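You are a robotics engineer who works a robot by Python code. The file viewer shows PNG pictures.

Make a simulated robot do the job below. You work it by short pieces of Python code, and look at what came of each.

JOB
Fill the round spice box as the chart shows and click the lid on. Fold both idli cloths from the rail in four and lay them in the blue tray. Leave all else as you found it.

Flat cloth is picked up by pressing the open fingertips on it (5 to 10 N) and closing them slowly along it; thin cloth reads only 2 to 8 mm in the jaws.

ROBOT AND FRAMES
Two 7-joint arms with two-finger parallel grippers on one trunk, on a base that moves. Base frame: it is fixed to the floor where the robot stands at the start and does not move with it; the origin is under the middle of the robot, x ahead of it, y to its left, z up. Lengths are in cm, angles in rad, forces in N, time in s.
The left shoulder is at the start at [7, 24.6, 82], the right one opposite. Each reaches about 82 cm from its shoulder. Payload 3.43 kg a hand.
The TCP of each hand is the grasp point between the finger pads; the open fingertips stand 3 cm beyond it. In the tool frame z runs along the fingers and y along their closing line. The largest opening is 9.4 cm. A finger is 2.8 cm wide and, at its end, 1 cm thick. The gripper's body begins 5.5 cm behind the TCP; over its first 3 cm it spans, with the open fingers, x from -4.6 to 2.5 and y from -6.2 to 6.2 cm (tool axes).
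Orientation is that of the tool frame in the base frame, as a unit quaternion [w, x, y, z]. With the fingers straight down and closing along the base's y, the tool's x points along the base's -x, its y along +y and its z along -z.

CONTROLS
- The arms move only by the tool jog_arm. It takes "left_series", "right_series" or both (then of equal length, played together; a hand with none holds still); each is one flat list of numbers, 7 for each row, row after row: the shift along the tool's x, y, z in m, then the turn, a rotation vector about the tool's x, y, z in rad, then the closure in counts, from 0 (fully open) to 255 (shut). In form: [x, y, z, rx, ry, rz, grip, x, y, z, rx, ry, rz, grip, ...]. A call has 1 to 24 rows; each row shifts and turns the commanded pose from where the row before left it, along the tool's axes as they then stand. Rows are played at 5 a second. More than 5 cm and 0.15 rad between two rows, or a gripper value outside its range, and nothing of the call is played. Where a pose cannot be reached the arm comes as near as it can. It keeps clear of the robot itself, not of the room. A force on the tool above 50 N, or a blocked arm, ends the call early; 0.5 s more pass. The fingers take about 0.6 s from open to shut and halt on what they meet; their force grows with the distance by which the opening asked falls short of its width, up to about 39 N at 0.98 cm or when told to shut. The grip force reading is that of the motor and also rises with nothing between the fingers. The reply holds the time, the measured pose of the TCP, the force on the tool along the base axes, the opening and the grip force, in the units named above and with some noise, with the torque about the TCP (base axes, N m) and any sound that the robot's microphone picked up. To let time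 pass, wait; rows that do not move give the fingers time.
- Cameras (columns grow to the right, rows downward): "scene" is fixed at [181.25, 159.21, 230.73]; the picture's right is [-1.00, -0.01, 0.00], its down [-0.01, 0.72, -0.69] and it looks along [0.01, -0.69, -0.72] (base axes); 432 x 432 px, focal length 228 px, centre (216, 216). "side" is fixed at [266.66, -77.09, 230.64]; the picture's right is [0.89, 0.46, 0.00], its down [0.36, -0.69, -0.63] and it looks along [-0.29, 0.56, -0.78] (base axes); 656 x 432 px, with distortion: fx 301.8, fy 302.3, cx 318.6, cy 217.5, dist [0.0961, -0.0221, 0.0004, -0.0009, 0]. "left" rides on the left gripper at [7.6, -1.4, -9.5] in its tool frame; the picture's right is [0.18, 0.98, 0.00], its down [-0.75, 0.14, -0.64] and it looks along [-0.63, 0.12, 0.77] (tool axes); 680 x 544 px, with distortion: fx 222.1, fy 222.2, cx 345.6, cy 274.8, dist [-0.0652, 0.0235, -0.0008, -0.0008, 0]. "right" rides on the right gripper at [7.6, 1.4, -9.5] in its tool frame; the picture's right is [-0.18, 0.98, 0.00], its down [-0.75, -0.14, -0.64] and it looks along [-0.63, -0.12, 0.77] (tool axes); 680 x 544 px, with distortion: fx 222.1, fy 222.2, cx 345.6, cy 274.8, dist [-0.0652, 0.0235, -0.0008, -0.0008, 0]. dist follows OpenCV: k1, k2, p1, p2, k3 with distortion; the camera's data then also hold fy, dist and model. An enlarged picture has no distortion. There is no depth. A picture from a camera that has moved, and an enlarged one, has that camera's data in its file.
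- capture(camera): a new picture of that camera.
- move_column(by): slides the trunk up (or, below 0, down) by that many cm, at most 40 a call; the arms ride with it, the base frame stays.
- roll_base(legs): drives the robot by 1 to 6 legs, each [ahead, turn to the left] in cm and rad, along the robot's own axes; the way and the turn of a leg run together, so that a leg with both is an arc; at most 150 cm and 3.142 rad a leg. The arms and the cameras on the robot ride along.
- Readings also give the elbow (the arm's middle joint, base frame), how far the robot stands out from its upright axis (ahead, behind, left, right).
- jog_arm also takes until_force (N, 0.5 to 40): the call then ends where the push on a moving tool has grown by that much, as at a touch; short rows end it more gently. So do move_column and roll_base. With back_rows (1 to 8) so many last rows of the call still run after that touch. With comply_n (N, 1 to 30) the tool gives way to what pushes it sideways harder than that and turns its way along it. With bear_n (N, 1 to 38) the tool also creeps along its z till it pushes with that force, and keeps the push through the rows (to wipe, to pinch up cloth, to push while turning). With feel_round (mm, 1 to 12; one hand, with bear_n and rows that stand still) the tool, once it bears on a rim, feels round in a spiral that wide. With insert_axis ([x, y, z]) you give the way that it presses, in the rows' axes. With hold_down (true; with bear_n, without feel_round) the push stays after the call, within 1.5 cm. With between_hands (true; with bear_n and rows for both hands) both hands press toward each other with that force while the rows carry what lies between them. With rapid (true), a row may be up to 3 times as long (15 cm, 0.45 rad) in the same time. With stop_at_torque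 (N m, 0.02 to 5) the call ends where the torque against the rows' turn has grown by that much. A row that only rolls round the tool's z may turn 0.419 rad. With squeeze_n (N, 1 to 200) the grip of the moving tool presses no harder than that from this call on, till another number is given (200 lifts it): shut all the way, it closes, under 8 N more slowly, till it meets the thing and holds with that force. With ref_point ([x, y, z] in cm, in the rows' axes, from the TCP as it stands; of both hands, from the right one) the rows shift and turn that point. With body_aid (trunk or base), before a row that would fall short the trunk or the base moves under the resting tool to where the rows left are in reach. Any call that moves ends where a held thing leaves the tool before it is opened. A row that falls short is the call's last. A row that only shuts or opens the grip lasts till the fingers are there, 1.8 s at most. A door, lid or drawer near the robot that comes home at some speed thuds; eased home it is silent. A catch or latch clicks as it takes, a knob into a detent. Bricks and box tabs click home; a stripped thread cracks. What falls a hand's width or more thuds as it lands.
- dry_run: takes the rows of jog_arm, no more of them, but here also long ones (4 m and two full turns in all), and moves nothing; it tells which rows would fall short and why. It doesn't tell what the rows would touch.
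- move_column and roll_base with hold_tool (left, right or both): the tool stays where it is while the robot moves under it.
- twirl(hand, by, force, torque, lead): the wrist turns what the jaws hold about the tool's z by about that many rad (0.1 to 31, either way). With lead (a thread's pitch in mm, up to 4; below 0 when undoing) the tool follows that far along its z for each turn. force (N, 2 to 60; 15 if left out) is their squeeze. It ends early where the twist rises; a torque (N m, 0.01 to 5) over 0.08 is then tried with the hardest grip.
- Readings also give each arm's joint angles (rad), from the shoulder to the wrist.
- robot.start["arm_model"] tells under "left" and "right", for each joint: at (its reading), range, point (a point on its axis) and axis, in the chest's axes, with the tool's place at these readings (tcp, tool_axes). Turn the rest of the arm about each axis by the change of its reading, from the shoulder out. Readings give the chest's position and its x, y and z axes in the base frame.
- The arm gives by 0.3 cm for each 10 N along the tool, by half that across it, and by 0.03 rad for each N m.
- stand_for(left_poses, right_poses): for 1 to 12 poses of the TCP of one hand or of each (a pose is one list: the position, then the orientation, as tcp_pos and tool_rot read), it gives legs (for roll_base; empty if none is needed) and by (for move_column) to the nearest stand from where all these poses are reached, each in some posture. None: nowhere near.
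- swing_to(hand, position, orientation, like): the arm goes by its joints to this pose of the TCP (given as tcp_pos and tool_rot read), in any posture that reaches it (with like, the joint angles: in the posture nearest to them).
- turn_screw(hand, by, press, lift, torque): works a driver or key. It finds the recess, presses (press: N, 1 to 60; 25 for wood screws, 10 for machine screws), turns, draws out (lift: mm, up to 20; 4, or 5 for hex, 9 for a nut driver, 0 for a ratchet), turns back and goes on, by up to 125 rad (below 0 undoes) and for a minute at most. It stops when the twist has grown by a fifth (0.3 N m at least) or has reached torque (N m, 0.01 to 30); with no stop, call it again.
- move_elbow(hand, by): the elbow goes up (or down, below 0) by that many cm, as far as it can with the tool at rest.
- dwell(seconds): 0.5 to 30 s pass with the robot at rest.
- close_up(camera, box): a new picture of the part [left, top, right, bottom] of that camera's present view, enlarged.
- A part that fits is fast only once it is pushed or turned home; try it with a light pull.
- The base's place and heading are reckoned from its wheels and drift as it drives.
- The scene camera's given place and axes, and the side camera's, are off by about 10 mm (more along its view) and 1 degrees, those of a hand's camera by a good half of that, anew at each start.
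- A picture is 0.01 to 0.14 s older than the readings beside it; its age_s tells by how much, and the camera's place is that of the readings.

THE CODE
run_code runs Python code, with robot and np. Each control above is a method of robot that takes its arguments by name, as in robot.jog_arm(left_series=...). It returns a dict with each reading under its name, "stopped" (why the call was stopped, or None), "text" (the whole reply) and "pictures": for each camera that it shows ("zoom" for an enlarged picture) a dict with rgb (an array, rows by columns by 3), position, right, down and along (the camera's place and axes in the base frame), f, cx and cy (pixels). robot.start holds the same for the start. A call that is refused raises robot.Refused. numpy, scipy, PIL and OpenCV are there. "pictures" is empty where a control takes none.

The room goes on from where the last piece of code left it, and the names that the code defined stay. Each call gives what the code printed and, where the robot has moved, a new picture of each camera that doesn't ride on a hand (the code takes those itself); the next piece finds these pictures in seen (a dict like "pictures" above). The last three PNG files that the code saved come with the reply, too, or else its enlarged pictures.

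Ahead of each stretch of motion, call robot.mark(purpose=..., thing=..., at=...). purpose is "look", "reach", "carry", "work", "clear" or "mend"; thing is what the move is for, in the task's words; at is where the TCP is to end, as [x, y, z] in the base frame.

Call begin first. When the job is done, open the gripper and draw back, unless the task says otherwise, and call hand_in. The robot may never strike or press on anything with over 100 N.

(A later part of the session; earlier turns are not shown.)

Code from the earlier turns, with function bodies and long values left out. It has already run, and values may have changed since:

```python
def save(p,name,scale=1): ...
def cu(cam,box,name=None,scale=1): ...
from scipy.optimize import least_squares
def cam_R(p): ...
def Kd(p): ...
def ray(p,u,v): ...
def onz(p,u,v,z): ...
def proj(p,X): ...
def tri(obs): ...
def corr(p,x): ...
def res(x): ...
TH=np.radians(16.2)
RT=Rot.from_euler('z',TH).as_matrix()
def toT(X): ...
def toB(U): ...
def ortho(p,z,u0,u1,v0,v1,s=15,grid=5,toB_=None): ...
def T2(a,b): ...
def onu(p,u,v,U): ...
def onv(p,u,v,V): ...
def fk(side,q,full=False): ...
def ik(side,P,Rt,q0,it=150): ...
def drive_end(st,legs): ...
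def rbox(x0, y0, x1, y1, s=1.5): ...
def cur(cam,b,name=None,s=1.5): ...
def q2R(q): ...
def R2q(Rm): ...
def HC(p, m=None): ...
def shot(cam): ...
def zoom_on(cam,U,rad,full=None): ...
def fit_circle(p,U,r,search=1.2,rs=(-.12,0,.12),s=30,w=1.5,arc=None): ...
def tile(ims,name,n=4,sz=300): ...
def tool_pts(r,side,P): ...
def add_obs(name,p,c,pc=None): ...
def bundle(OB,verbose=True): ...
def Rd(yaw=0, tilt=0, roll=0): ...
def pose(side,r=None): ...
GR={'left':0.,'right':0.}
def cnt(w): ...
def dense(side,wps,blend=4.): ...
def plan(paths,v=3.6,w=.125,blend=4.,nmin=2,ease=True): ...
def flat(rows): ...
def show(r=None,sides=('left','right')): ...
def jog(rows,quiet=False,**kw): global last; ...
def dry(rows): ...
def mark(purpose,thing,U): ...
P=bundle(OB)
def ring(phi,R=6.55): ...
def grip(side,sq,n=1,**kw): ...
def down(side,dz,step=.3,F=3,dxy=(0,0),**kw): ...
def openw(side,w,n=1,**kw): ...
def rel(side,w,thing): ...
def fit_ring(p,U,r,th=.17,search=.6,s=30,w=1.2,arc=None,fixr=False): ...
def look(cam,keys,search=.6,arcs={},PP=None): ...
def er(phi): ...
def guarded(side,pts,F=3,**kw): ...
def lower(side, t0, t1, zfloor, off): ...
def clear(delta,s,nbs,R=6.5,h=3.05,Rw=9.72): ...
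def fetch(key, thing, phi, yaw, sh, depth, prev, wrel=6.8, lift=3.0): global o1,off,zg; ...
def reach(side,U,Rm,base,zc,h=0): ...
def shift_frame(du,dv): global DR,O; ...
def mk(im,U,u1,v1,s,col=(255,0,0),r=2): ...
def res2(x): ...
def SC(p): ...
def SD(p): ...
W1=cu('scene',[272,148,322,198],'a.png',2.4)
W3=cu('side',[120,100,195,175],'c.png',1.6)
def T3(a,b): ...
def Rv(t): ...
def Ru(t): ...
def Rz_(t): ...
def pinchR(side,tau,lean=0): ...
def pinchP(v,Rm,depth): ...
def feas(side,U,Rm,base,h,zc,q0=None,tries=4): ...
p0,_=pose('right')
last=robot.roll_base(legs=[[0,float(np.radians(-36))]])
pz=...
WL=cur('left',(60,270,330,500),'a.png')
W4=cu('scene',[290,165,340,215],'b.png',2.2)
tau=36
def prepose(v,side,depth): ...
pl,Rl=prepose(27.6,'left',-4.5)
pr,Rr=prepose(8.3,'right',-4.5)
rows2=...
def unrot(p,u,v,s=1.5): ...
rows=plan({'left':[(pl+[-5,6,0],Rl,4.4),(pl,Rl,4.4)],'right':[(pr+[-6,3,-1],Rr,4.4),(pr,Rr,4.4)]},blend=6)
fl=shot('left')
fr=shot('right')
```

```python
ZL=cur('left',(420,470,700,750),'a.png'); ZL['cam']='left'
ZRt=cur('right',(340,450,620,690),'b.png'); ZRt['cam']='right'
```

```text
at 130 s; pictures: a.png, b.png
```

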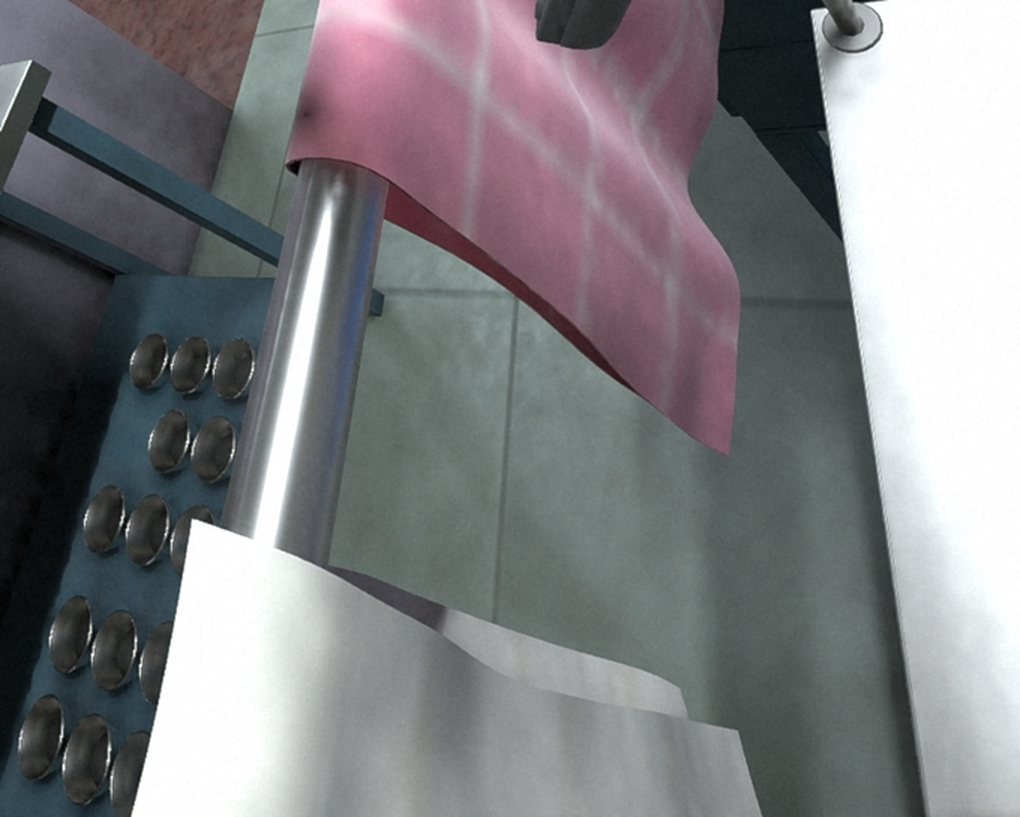

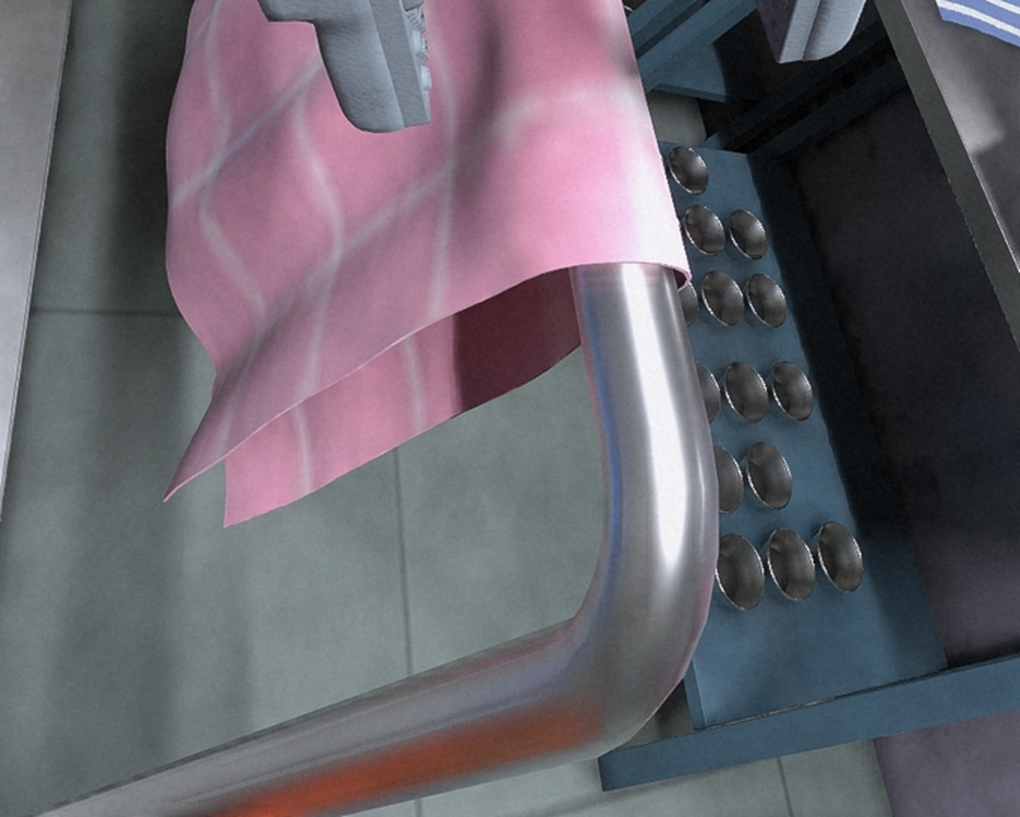

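```python
hl=HC(ZL); hr=HC(ZRt)
print('pink near BL',T3((hl,*unrot(ZL,729,455)),(SC(W1),541/2.4,708/2.4)))
W2b=cu('side',[85,130,160,205])
print('pink near BR',T3((hr,*unrot(ZRt,164,501)),(SD(W2b),490/1.6,598/1.6)))
print('pink far BR',T3((hr,*unrot(ZRt,224,527)),(SD(W2b),508/1.6,614/1.6)))
print('white near BR',T3((hl,*unrot(ZL,738,730)),(SD(W3),441/1.6,538/1.6)))
print('white far BR',T3((hl,*unrot(ZL,680,687)),(SD(W3),481/1.6,571/1.6)))
def linedist(p,u,v,c0,c1):
    o,d=ray(p,u,v); o=toT(o); d=d@RT; a=c1-c0; a/=np.linalg.norm(a); n=np.cross(d,a); n/=np.linalg.norm(n); return (c0-o)@n
E_=[(hl,*unrot(ZL,297,178)),(hl,*unrot(ZL,222,525)),(hl,*unrot(ZL,386,200)),(hl,*unrot(ZL,329,560)),
    (hr,*unrot(ZRt,571,272)),(hr,*unrot(ZRt,582,340)),(hr,*unrot(ZRt,678,290)),(hr,*unrot(ZRt,693,350))]
S_=[(SC(W4),u/2.2,v/2.2) for u,v in[(600,405),(950,815),(568,425),(950,862)]]+[(SD(W3),u/1.6,v/1.6) for u,v in[(537,101),(641,0),(556,119),(668,0),(279,375),(305,395)]]
def rr_(x):
    c0=np.array([x[0],5,x[1]]); c1=np.array([x[2],35,x[1]])
    return [(abs(linedist(*e,c0,c1))-x[3])/.03 for e in E_]+[(abs(linedist(*e,c0,c1))-x[3])/.15 for e in S_]
s=least_squares(rr_,[59.6,125.7,59.6,.85]); print(s.x,np.round(s.fun,1))
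for nm,p,Zp,pts in(('L',hl,ZL,[(286,165),(330,160),(386,180),(192,519),(280,548)]),('R',hr,ZRt,[(690,280),(620,262),(570,267)])):
    print(nm,[onu(p,*unrot(Zp,*q),59.4).round(2) for q in pts])
```

```text
pink near BL (array([ 58.81,  31.  , 109.98]), [0.05, 0.05])
pink near BR (array([ 58.84,   7.13, 108.84]), [0.05, 0.05])
pink far BR (array([ 60.38,   6.44, 108.66]), [0.03, 0.03])
white near BR (array([ 58.94,  36.05, 110.01]), [0.11, 0.11])
white far BR (array([ 61.02,  35.63, 108.01]), [0.07, 0.07])
[ 59.59 126.01  59.85   0.77] [ 1.3 -0.6 -0.2  1.  -0.1  0.1 -0.2  0.4  0.1 -3.7 -1.6  0.2  0.8 -1.  -1.6 -1.9 -0.5  0.9]
L [array([ 59.4 ,  30.61, 127.96]), array([ 59.4 ,  30.12, 126.95]), array([ 59.4 ,  29.84, 125.36]), array([ 59.4 ,  35.14, 128.17]), array([ 59.4 ,  35.18, 126.39])]
R [array([ 59.4 ,   5.34, 127.59]), array([ 59.4 ,   6.13, 126.23]), array([ 59.4 ,   6.52, 125.03])]
at 130 s; pictures: 299_zoom.png
```

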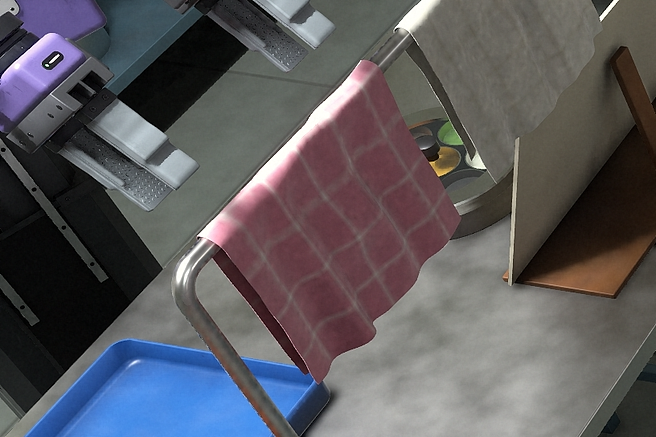

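```python
def railC(v): return np.array([59.57+(v-5)*.0085,v,126.0])
def nrm(): return np.array([np.cos(np.radians(tau)),0,np.sin(np.radians(tau))])
def astride(side,v,depth,lat=0): Rm=pinchR(side,tau); return railC(v)-Rm[:,2]*(3-depth)+nrm()*lat,Rm
VG={'left':27.8,'right':8.3}
F0={s:np.array(last[s+'_ft_force'])@RT for s in VG}
def frep():
    for s in VG:
        p,Rm=pose(s); F=np.array(last[s+'_ft_force'])@RT-F0[s]; e=p-railC(p[1])
        print(s,'lat',round(e@nrm(),2),'depth',round(3+e@Rm[:,2],2),'v',round(p[1],2),'Fn',round(F@nrm(),1),'Fz',round(F@Rm[:,2],1),'open',last[s+'_opening'],'gf',last[s+'_gripper_force'],last['stopped'])
mark('reach','pink idli cloth',astride('left',27.8,.5)[0])
jog(plan({s:[(*astride(s,VG[s],-1.5,.1),3.6),(*astride(s,VG[s],.5,.45),3.6)] for s in VG},v=1.5,blend=1),quiet=True); frep()
def two(nl='a.png',nr='b.png',bl=(380,330,740,640),br=(330,330,690,640),s=1.2):
    global ZL,ZRt
    ZL=cur('left',bl); ZL['cam']='left'; ZRt=cur('right',br); ZRt['cam']='right'
    save(np.rot90(ZL['rgb'],2),nl,1.5); save(np.rot90(ZRt['rgb'],2),nr,1.5)
two()
```

```text
left lat 0.5 depth 0.57 v 27.84 Fn -0.8 Fz -0.9 open 3.7 gf 0.0 None
right lat 0.39 depth 0.55 v 8.27 Fn 0.3 Fz -0.5 open 3.51 gf 0.1 None
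at 132 s; pictures: scene, side, a.png, b.png
```

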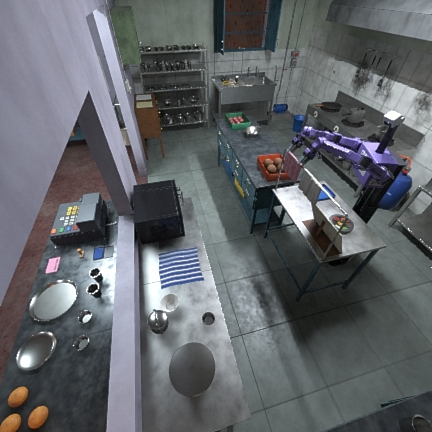

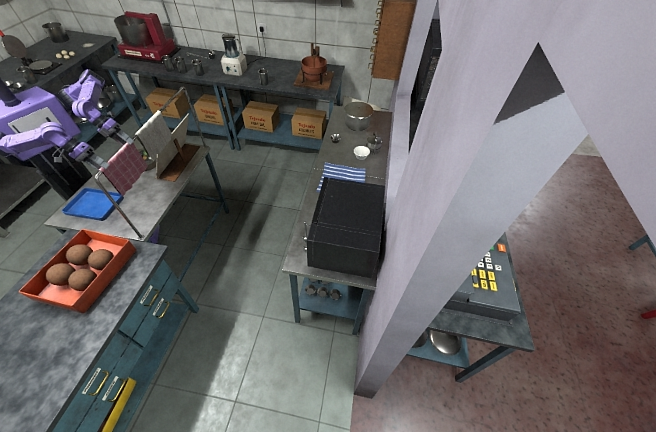

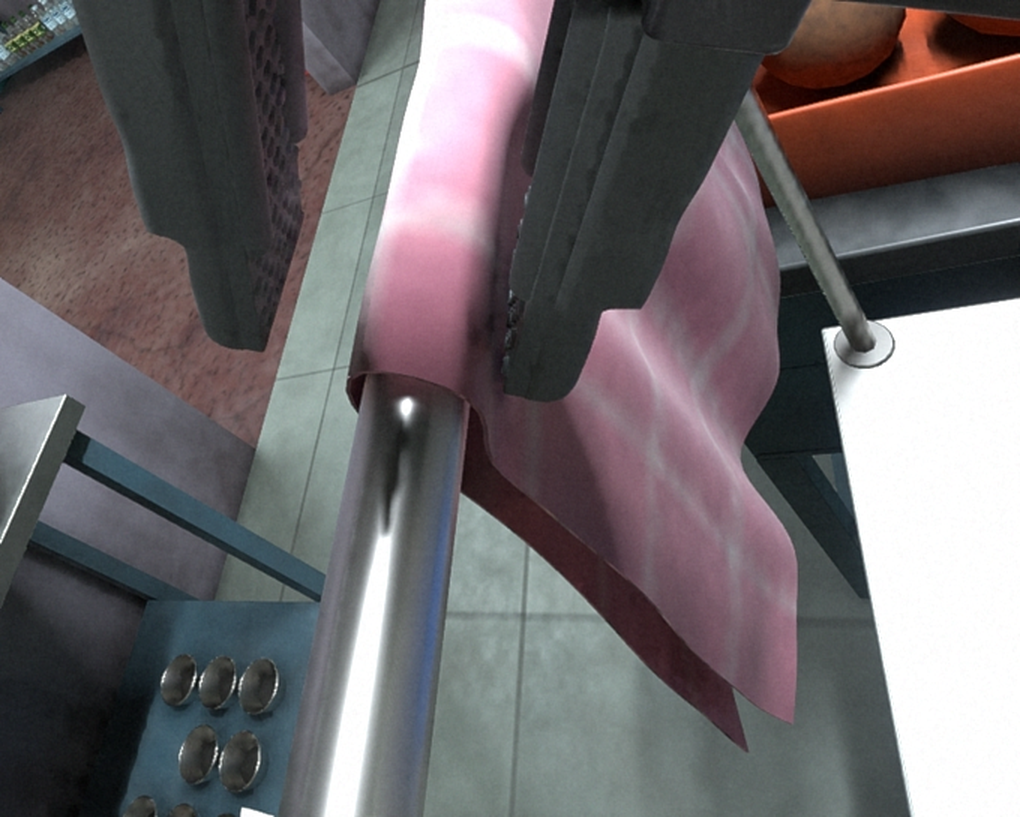

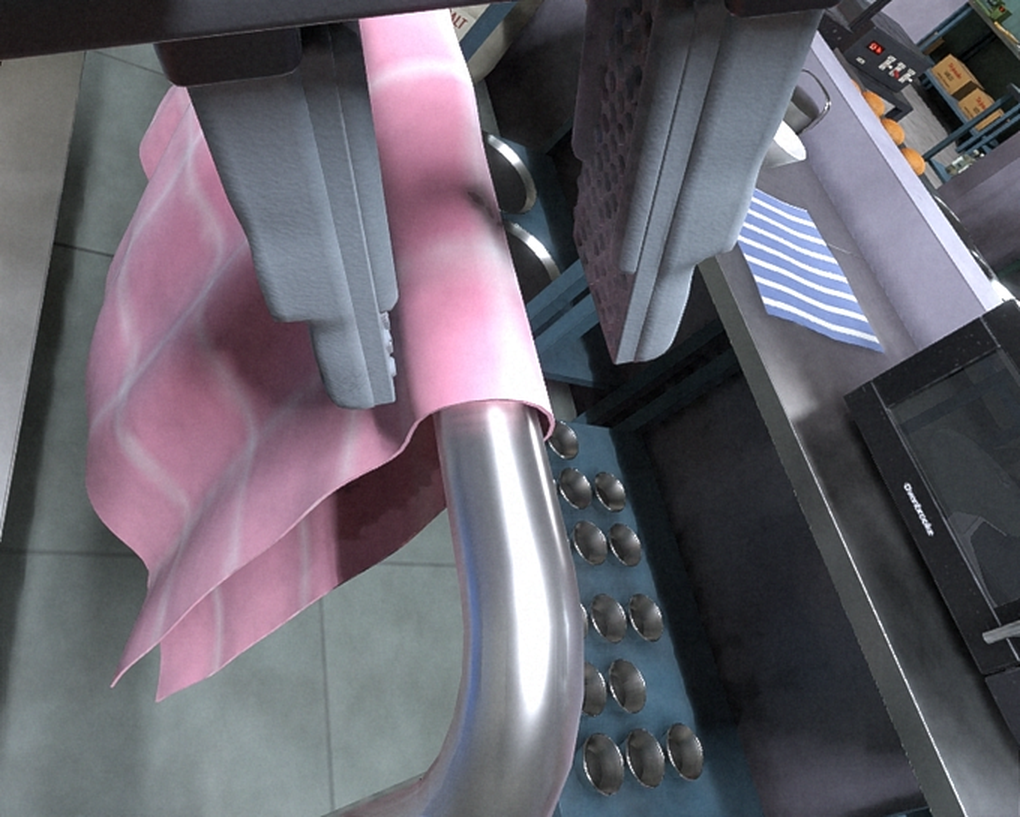

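```python
def nudge(d,n=1,grip=None,**kw):
    # d: {side: shift in the table frame}, split into n rows
    rows={}
    for s,v in d.items():
        Rm=pose(s)[1]; g=GR[s] if grip is None else grip
        rows[s]=[[*(Rm.T@np.array(v,float)/n/100),0,0,0,g]]*n
    return jog(rows,quiet=True,**kw)
mark('work','pink idli cloth',astride('left',27.8,2,.9)[0])
F0={s:np.array(last[s+'_ft_force'])@RT for s in VG}
nudge({'left':nrm()*.43,'right':nrm()*.44},3); frep(); two()
```

```text
left lat 0.77 depth 0.44 v 27.79 Fn -3.6 Fz 1.0 open 3.77 gf 1.8 None
right lat 0.73 depth 0.46 v 8.24 Fn -4.4 Fz 1.0 open 3.55 gf 2.5 None
at 134 s; pictures: scene, side, a.png, b.png
```

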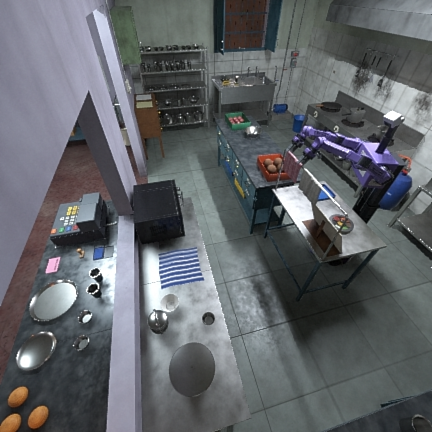

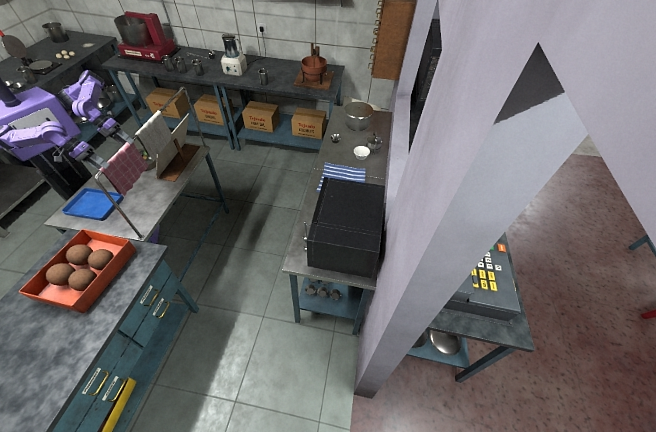

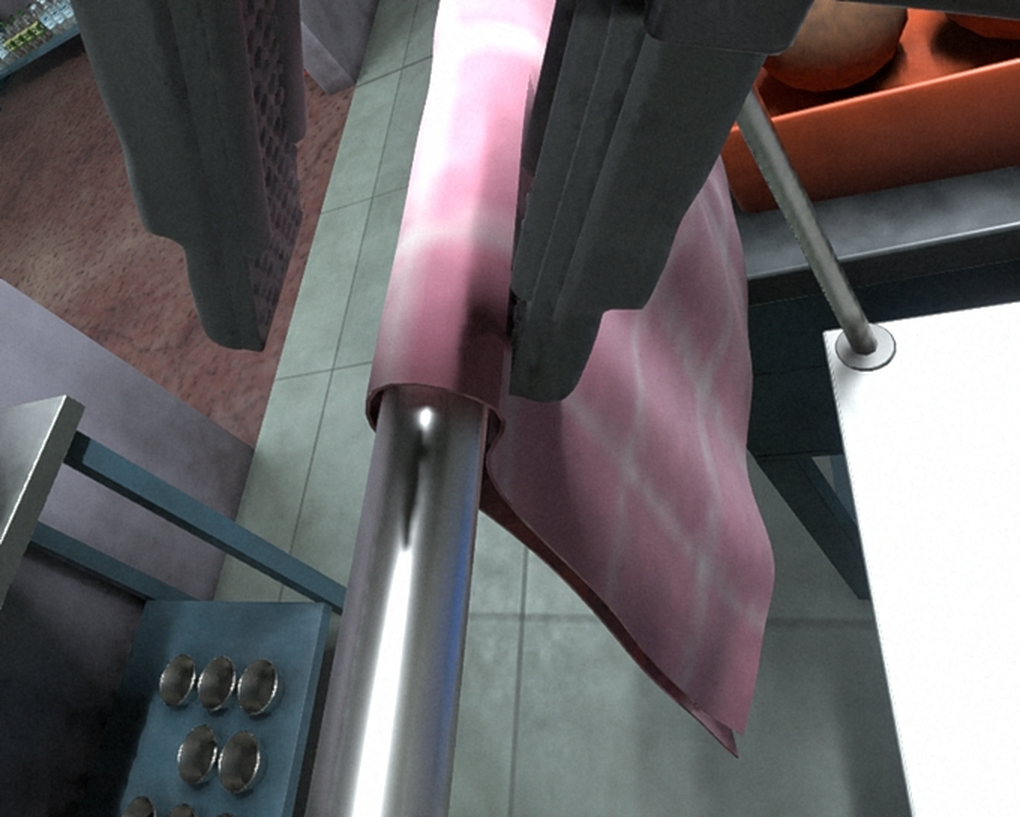

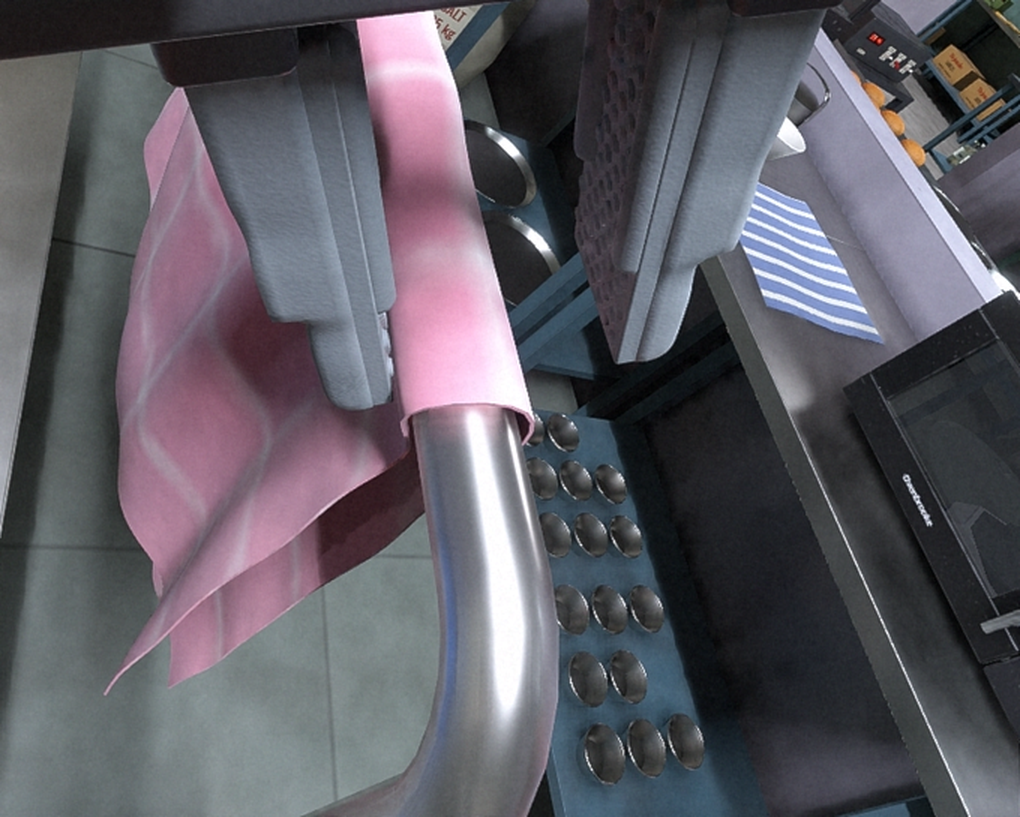

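```python
W1=cu('scene',[272,148,322,198],'a.png',2.4); W2b=cu('side',[85,130,160,205],'b.png',1.6)
```

```text
at 134 s; pictures: a.png, b.png
```

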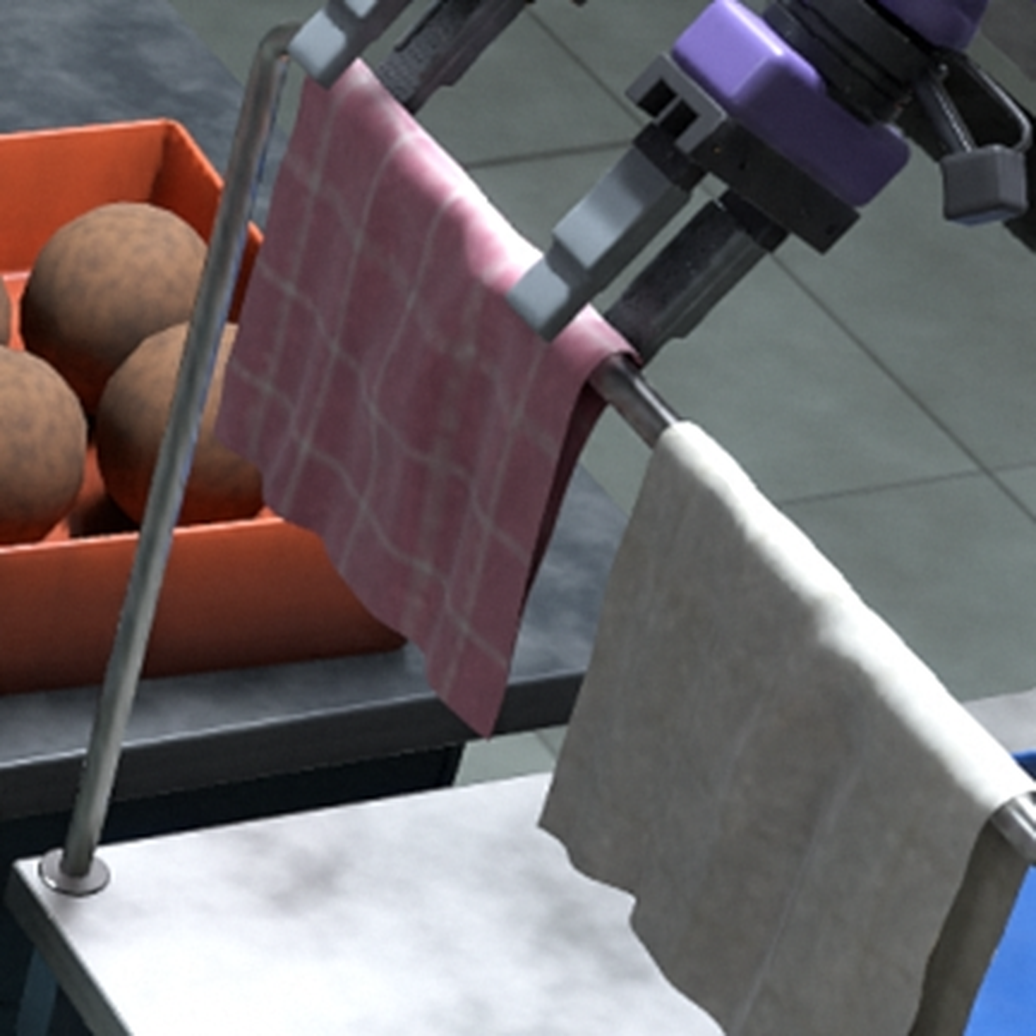

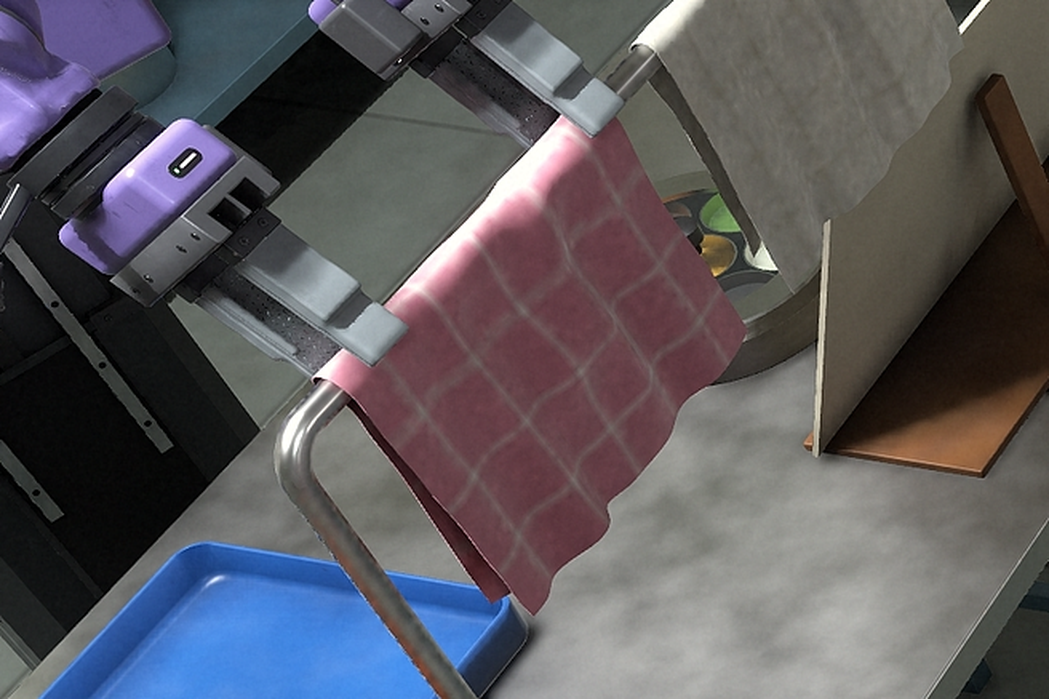

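```python
zt=pinchR('left',tau)[:,2]
nudge({'left':zt*1.6-nrm()*.02,'right':zt*.8-nrm()*.03},5); frep(); two()
W1=cu('scene',[272,148,322,198],'c.png',2.4); W2b=cu('side',[85,130,160,205]); save(W2b,'d.png',1.6)
```

```text
left lat 0.61 depth 1.88 v 27.73 Fn -6.4 Fz -2.3 open 3.55 gf 3.0 None
right lat 0.45 depth 1.14 v 8.24 Fn 0.1 Fz 0.2 open 3.51 gf 0.0 None
at 137 s; pictures: scene, side, b.png, c.png, d.png
```

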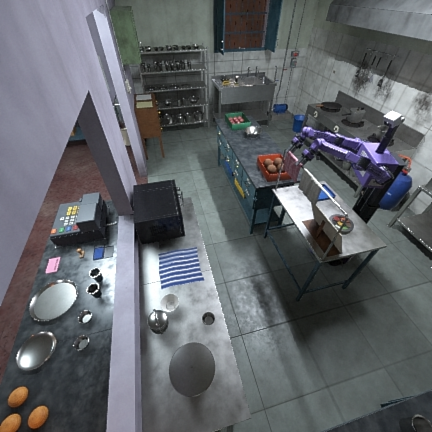

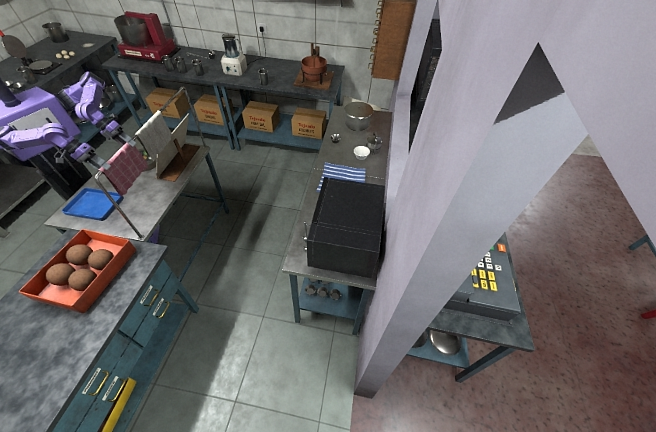

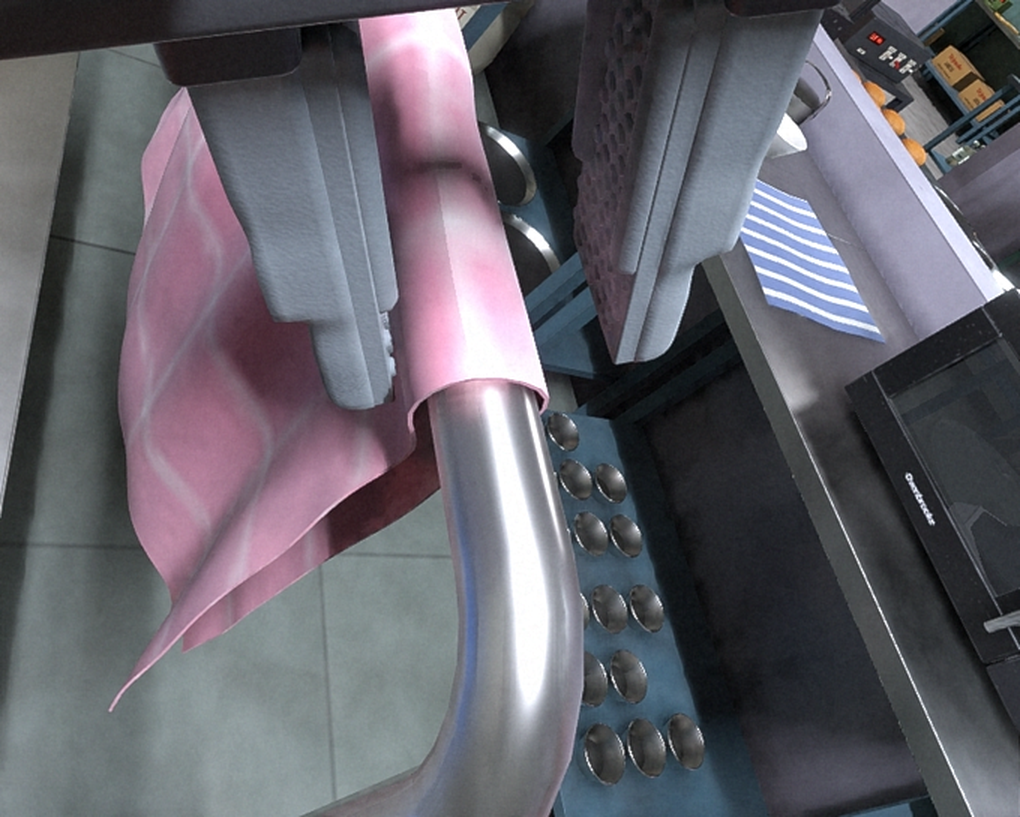

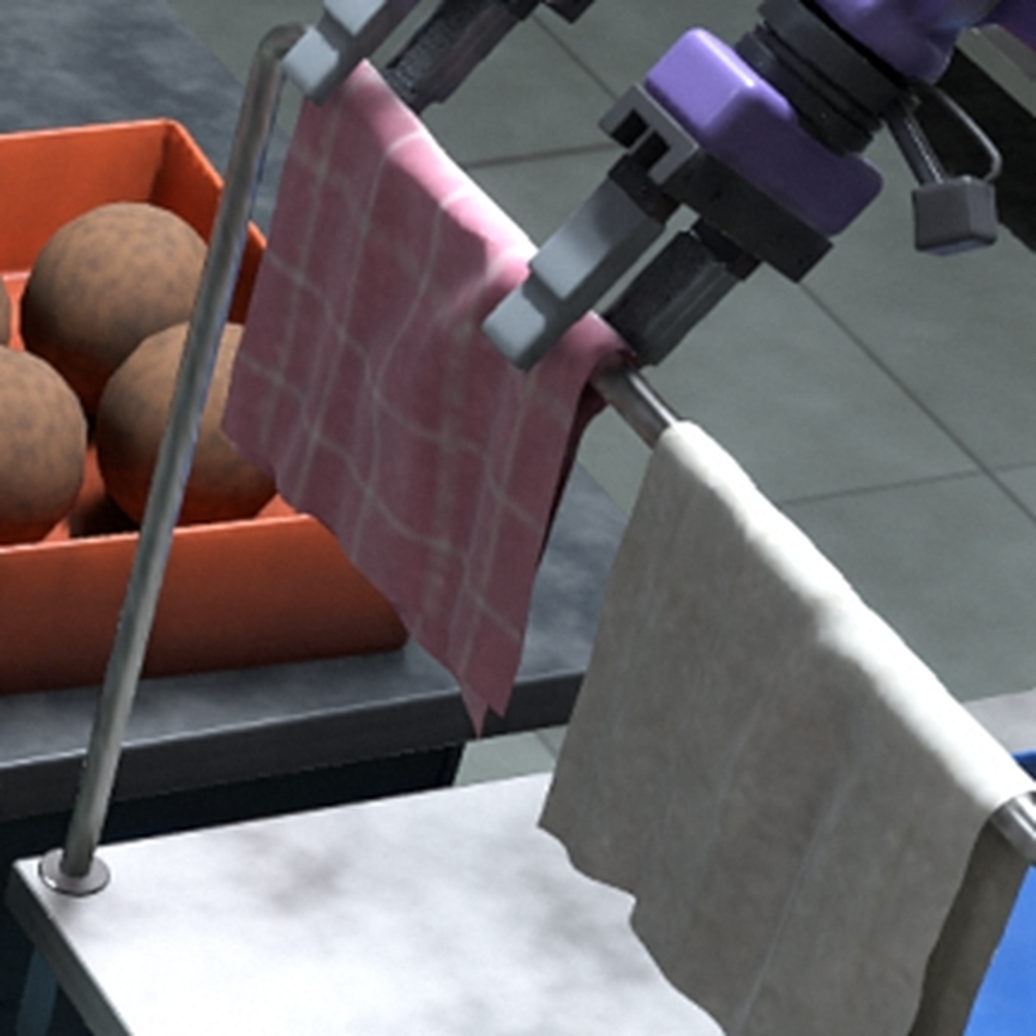

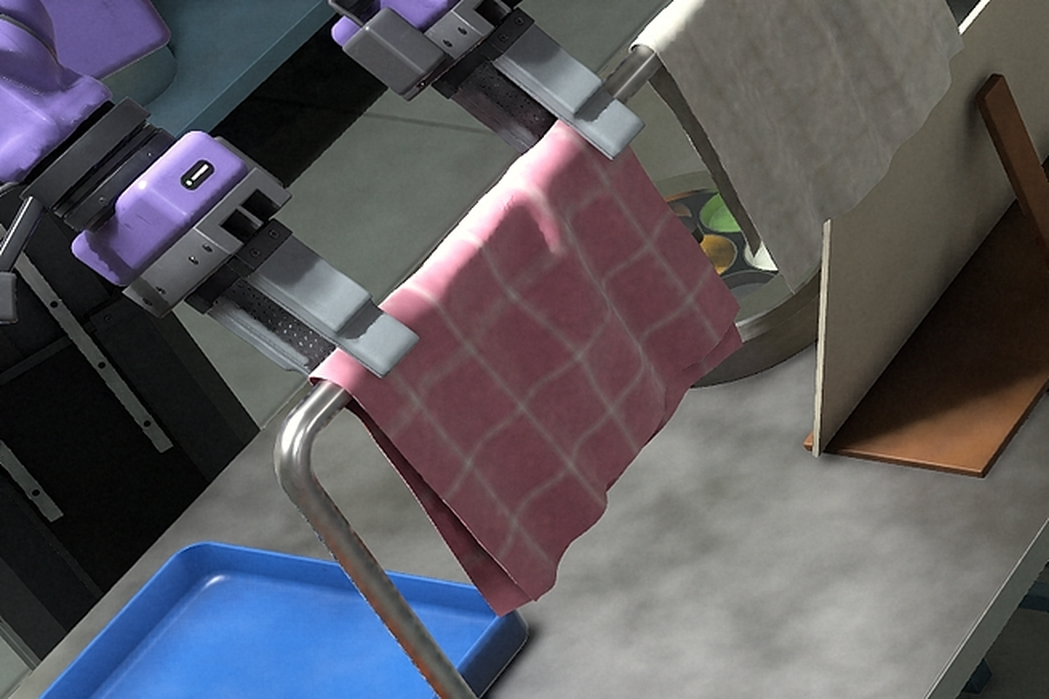

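```python
print('far BL',T3((SC(W1),503/2.4,714/2.4),(SD(W2b),738/1.6,307/1.6)))
print('near BL',T3((SC(W1),478/2.4,737/2.4),(SD(W2b),742/1.6,342/1.6)))
print('far BR',T3((SC(W1),221/2.4,428/2.4),(SD(W2b),538/1.6,601/1.6)),T3((HC(ZRt),*unrot(ZRt,183,651)),(SD(W2b),538/1.6,601/1.6)))
print('near BR',T3((HC(ZRt),*unrot(ZRt,110,711)),(SD(W2b),500/1.6,617/1.6)))
show(); save(np.rot90(ZL['rgb'],2),'a.png',1.5)
```

```text
far BL (array([ 60.72,  31.33, 110.26]), [0.06, 0.06])
near BL (array([ 60.75,  30.28, 108.31]), [0.08, 0.08])
far BR (array([ 61.7 ,   7.48, 108.91]), [0.0, 0.0]) (array([ 61.78,   7.42, 108.99]), [0.0, 0.0])
near BR (array([ 60.04,   6.14, 108.63]), [0.01, 0.01])
left T [ 59.6   27.73 127.26] z [0.583, 0.004, -0.813] y [0.813, -0.002, 0.583] F [-6.3 -0.5 -3.2] open 3.55 gf 3.0 elb [ 30.  55. 140.] q [2.162, 0.271, 1.089, 1.094, -1.035, -1.545, 0.002]
right T [ 58.87   8.24 127.77] z [0.589, -0.001, -0.808] y [-0.808, 0.005, -0.589] F [-0.2 -1.   0.4] open 3.51 gf 0.0 elb [ 16.  11. 134.] q [1.85, -0.164, 1.744, 0.194, -1.227, -1.466, -1.127]
t 136.1 stopped: None ["left joints allow a turn about the tool's z of: [2.967, -3.491]", "right joints allow a turn about the tool's z of: [0.0, 0.0]"] chest [-10.16  38.56 125.34]
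at 137 s; pictures: a.png
```

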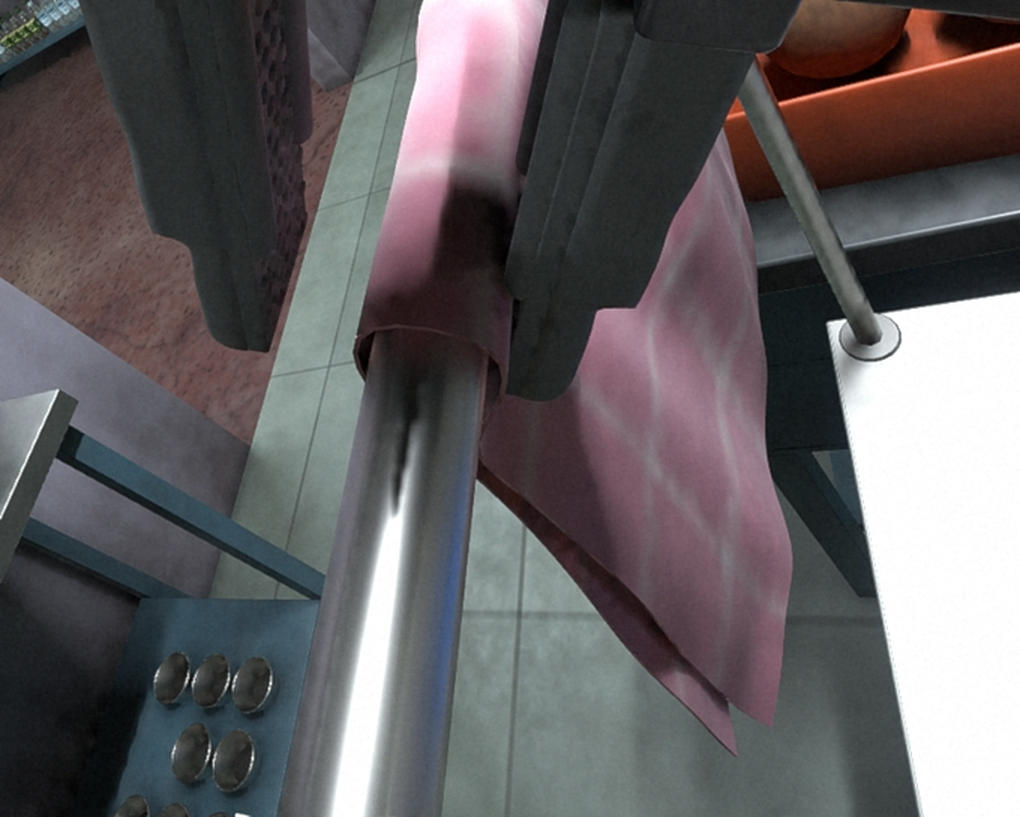

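```python
def seq(steps,**kw):
    # steps: list of ({side: shift in table frame}, grip counts or None)
    rows={s:[] for s in steps[0][0]}
    for d,g in steps:
        for s,v in d.items():
            rows[s].append([*(pose(s)[1].T@np.array(v,float)/100),0,0,0,(rows[s][-1][6] if rows[s] else GR[s]) if g is None else g])
    return jog(rows,quiet=True,**kw)
n_=nrm()
seq([({'left':-n_*.5,'right':-n_*.45},None),({'left':-n_*.5-zt*.3,'right':-n_*.45-zt*.05},None),({'left':-zt*.6,'right':-zt*.1},cnt(2.9))]); frep()
```

```text
left lat -0.11 depth 1.2 v 27.83 Fn 0.2 Fz 1.5 open 2.89 gf 0.0 None
right lat -0.11 depth 1.17 v 8.28 Fn 0.2 Fz 0.5 open 2.89 gf 0.1 None
at 139 s; pictures: scene, side
```

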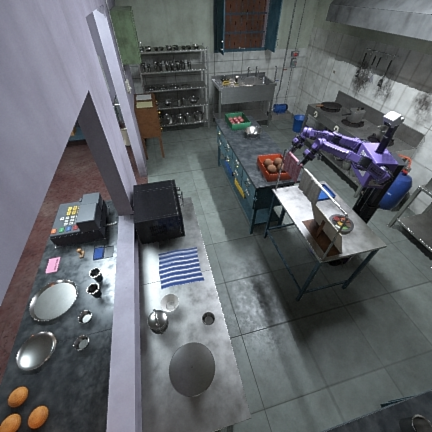

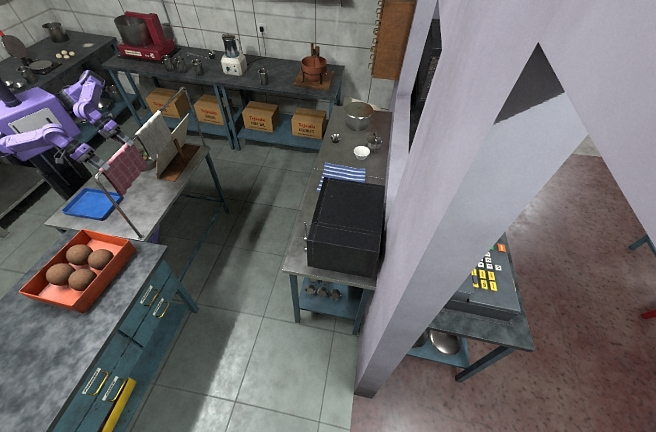

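```python
F0={s:np.array(last[s+'_ft_force'])@RT for s in VG}
jog({s:[[0,0,0,0,0,0,255]] for s in VG},squeeze_n=5,quiet=True); frep(); two()
```

```text
left lat -0.2 depth 1.21 v 27.79 Fn -2.0 Fz -1.7 open 1.81 gf 7.7 None
right lat -0.15 depth 1.16 v 8.29 Fn -0.2 Fz -0.4 open 1.85 gf 6.0 None
at 141 s; pictures: scene, side, a.png, b.png
```

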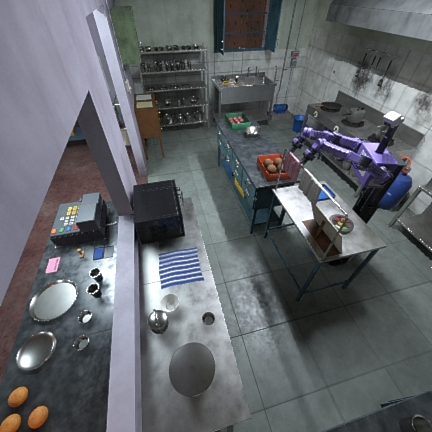

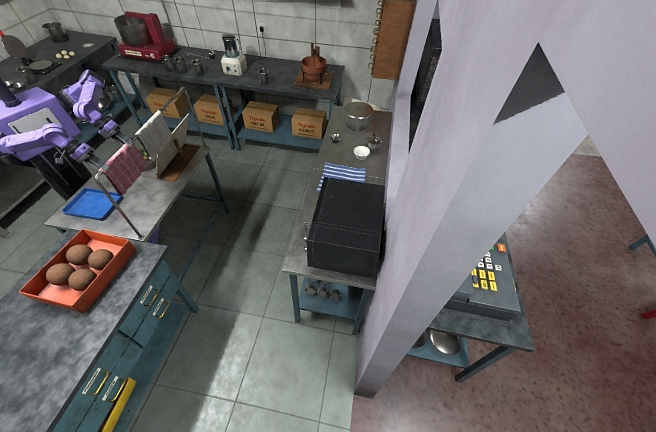

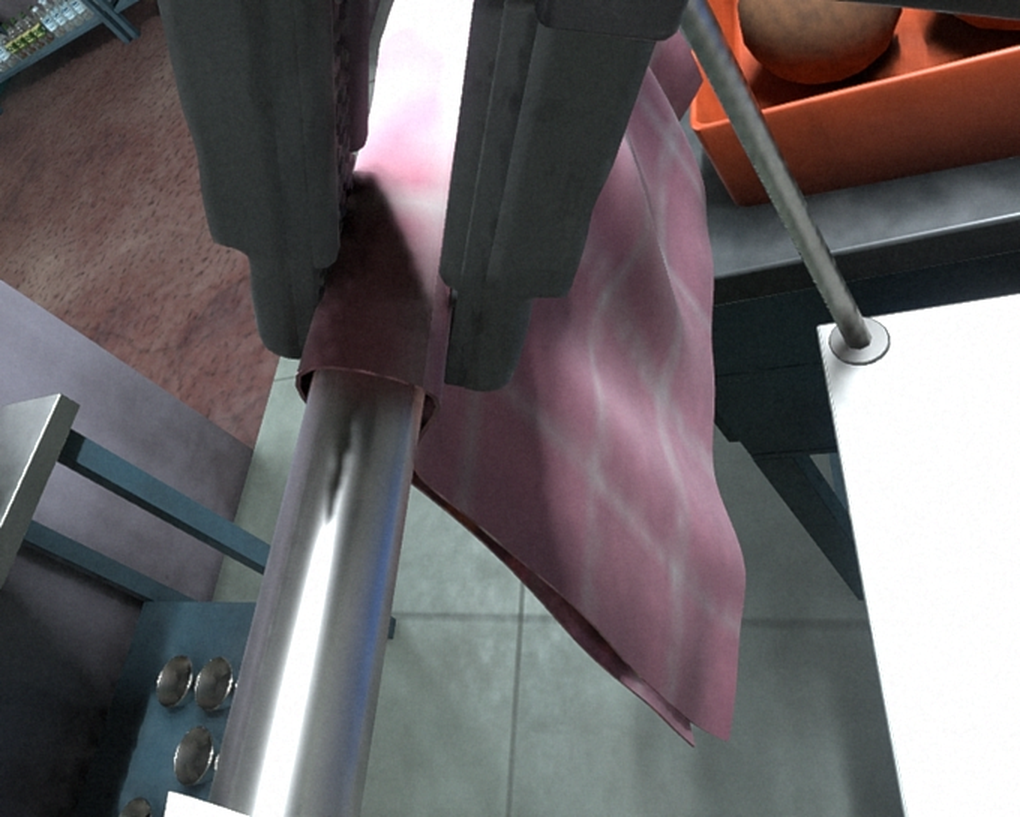

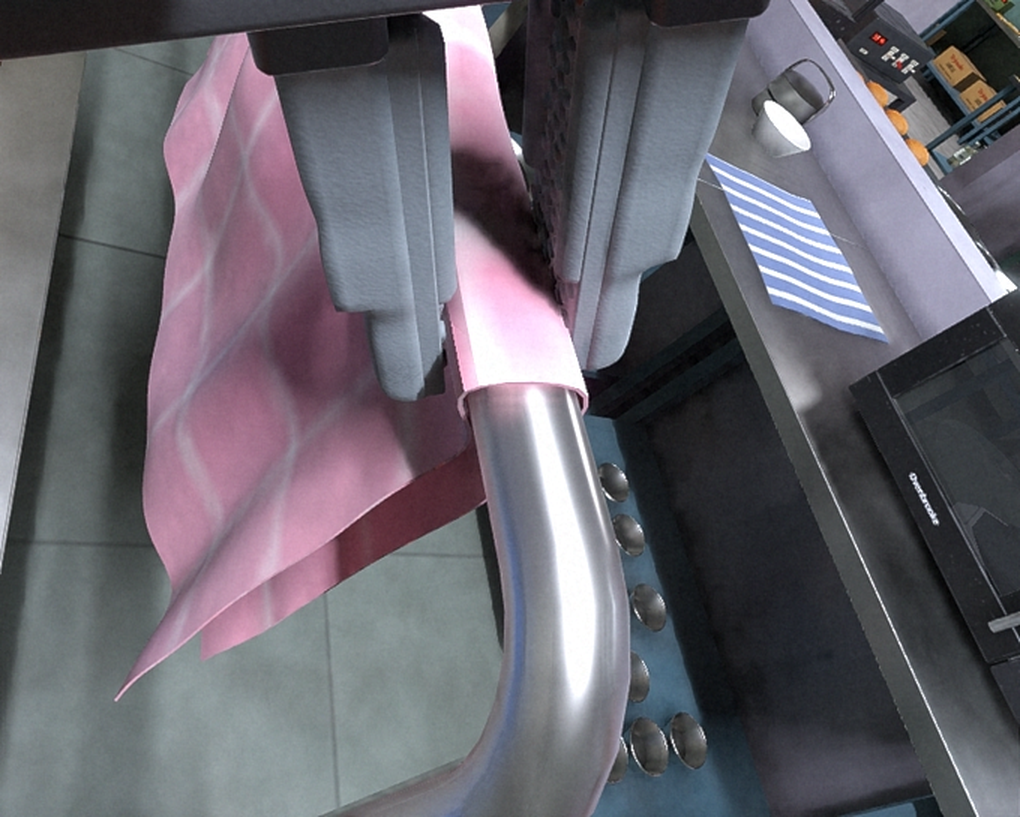

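```python
nudge({'left':-zt*2.7-n_*.08,'right':-zt*2.7-n_*.03},20,squeeze_n=5); frep(); two()
```

```text
left lat -0.07 depth -1.51 v 27.82 Fn -0.8 Fz -0.2 open 1.22 gf 3.3 None
right lat -0.14 depth -1.57 v 8.31 Fn -0.2 Fz 0.1 open 0.26 gf 5.1 None
at 147 s; pictures: scene, side, a.png, b.png
```

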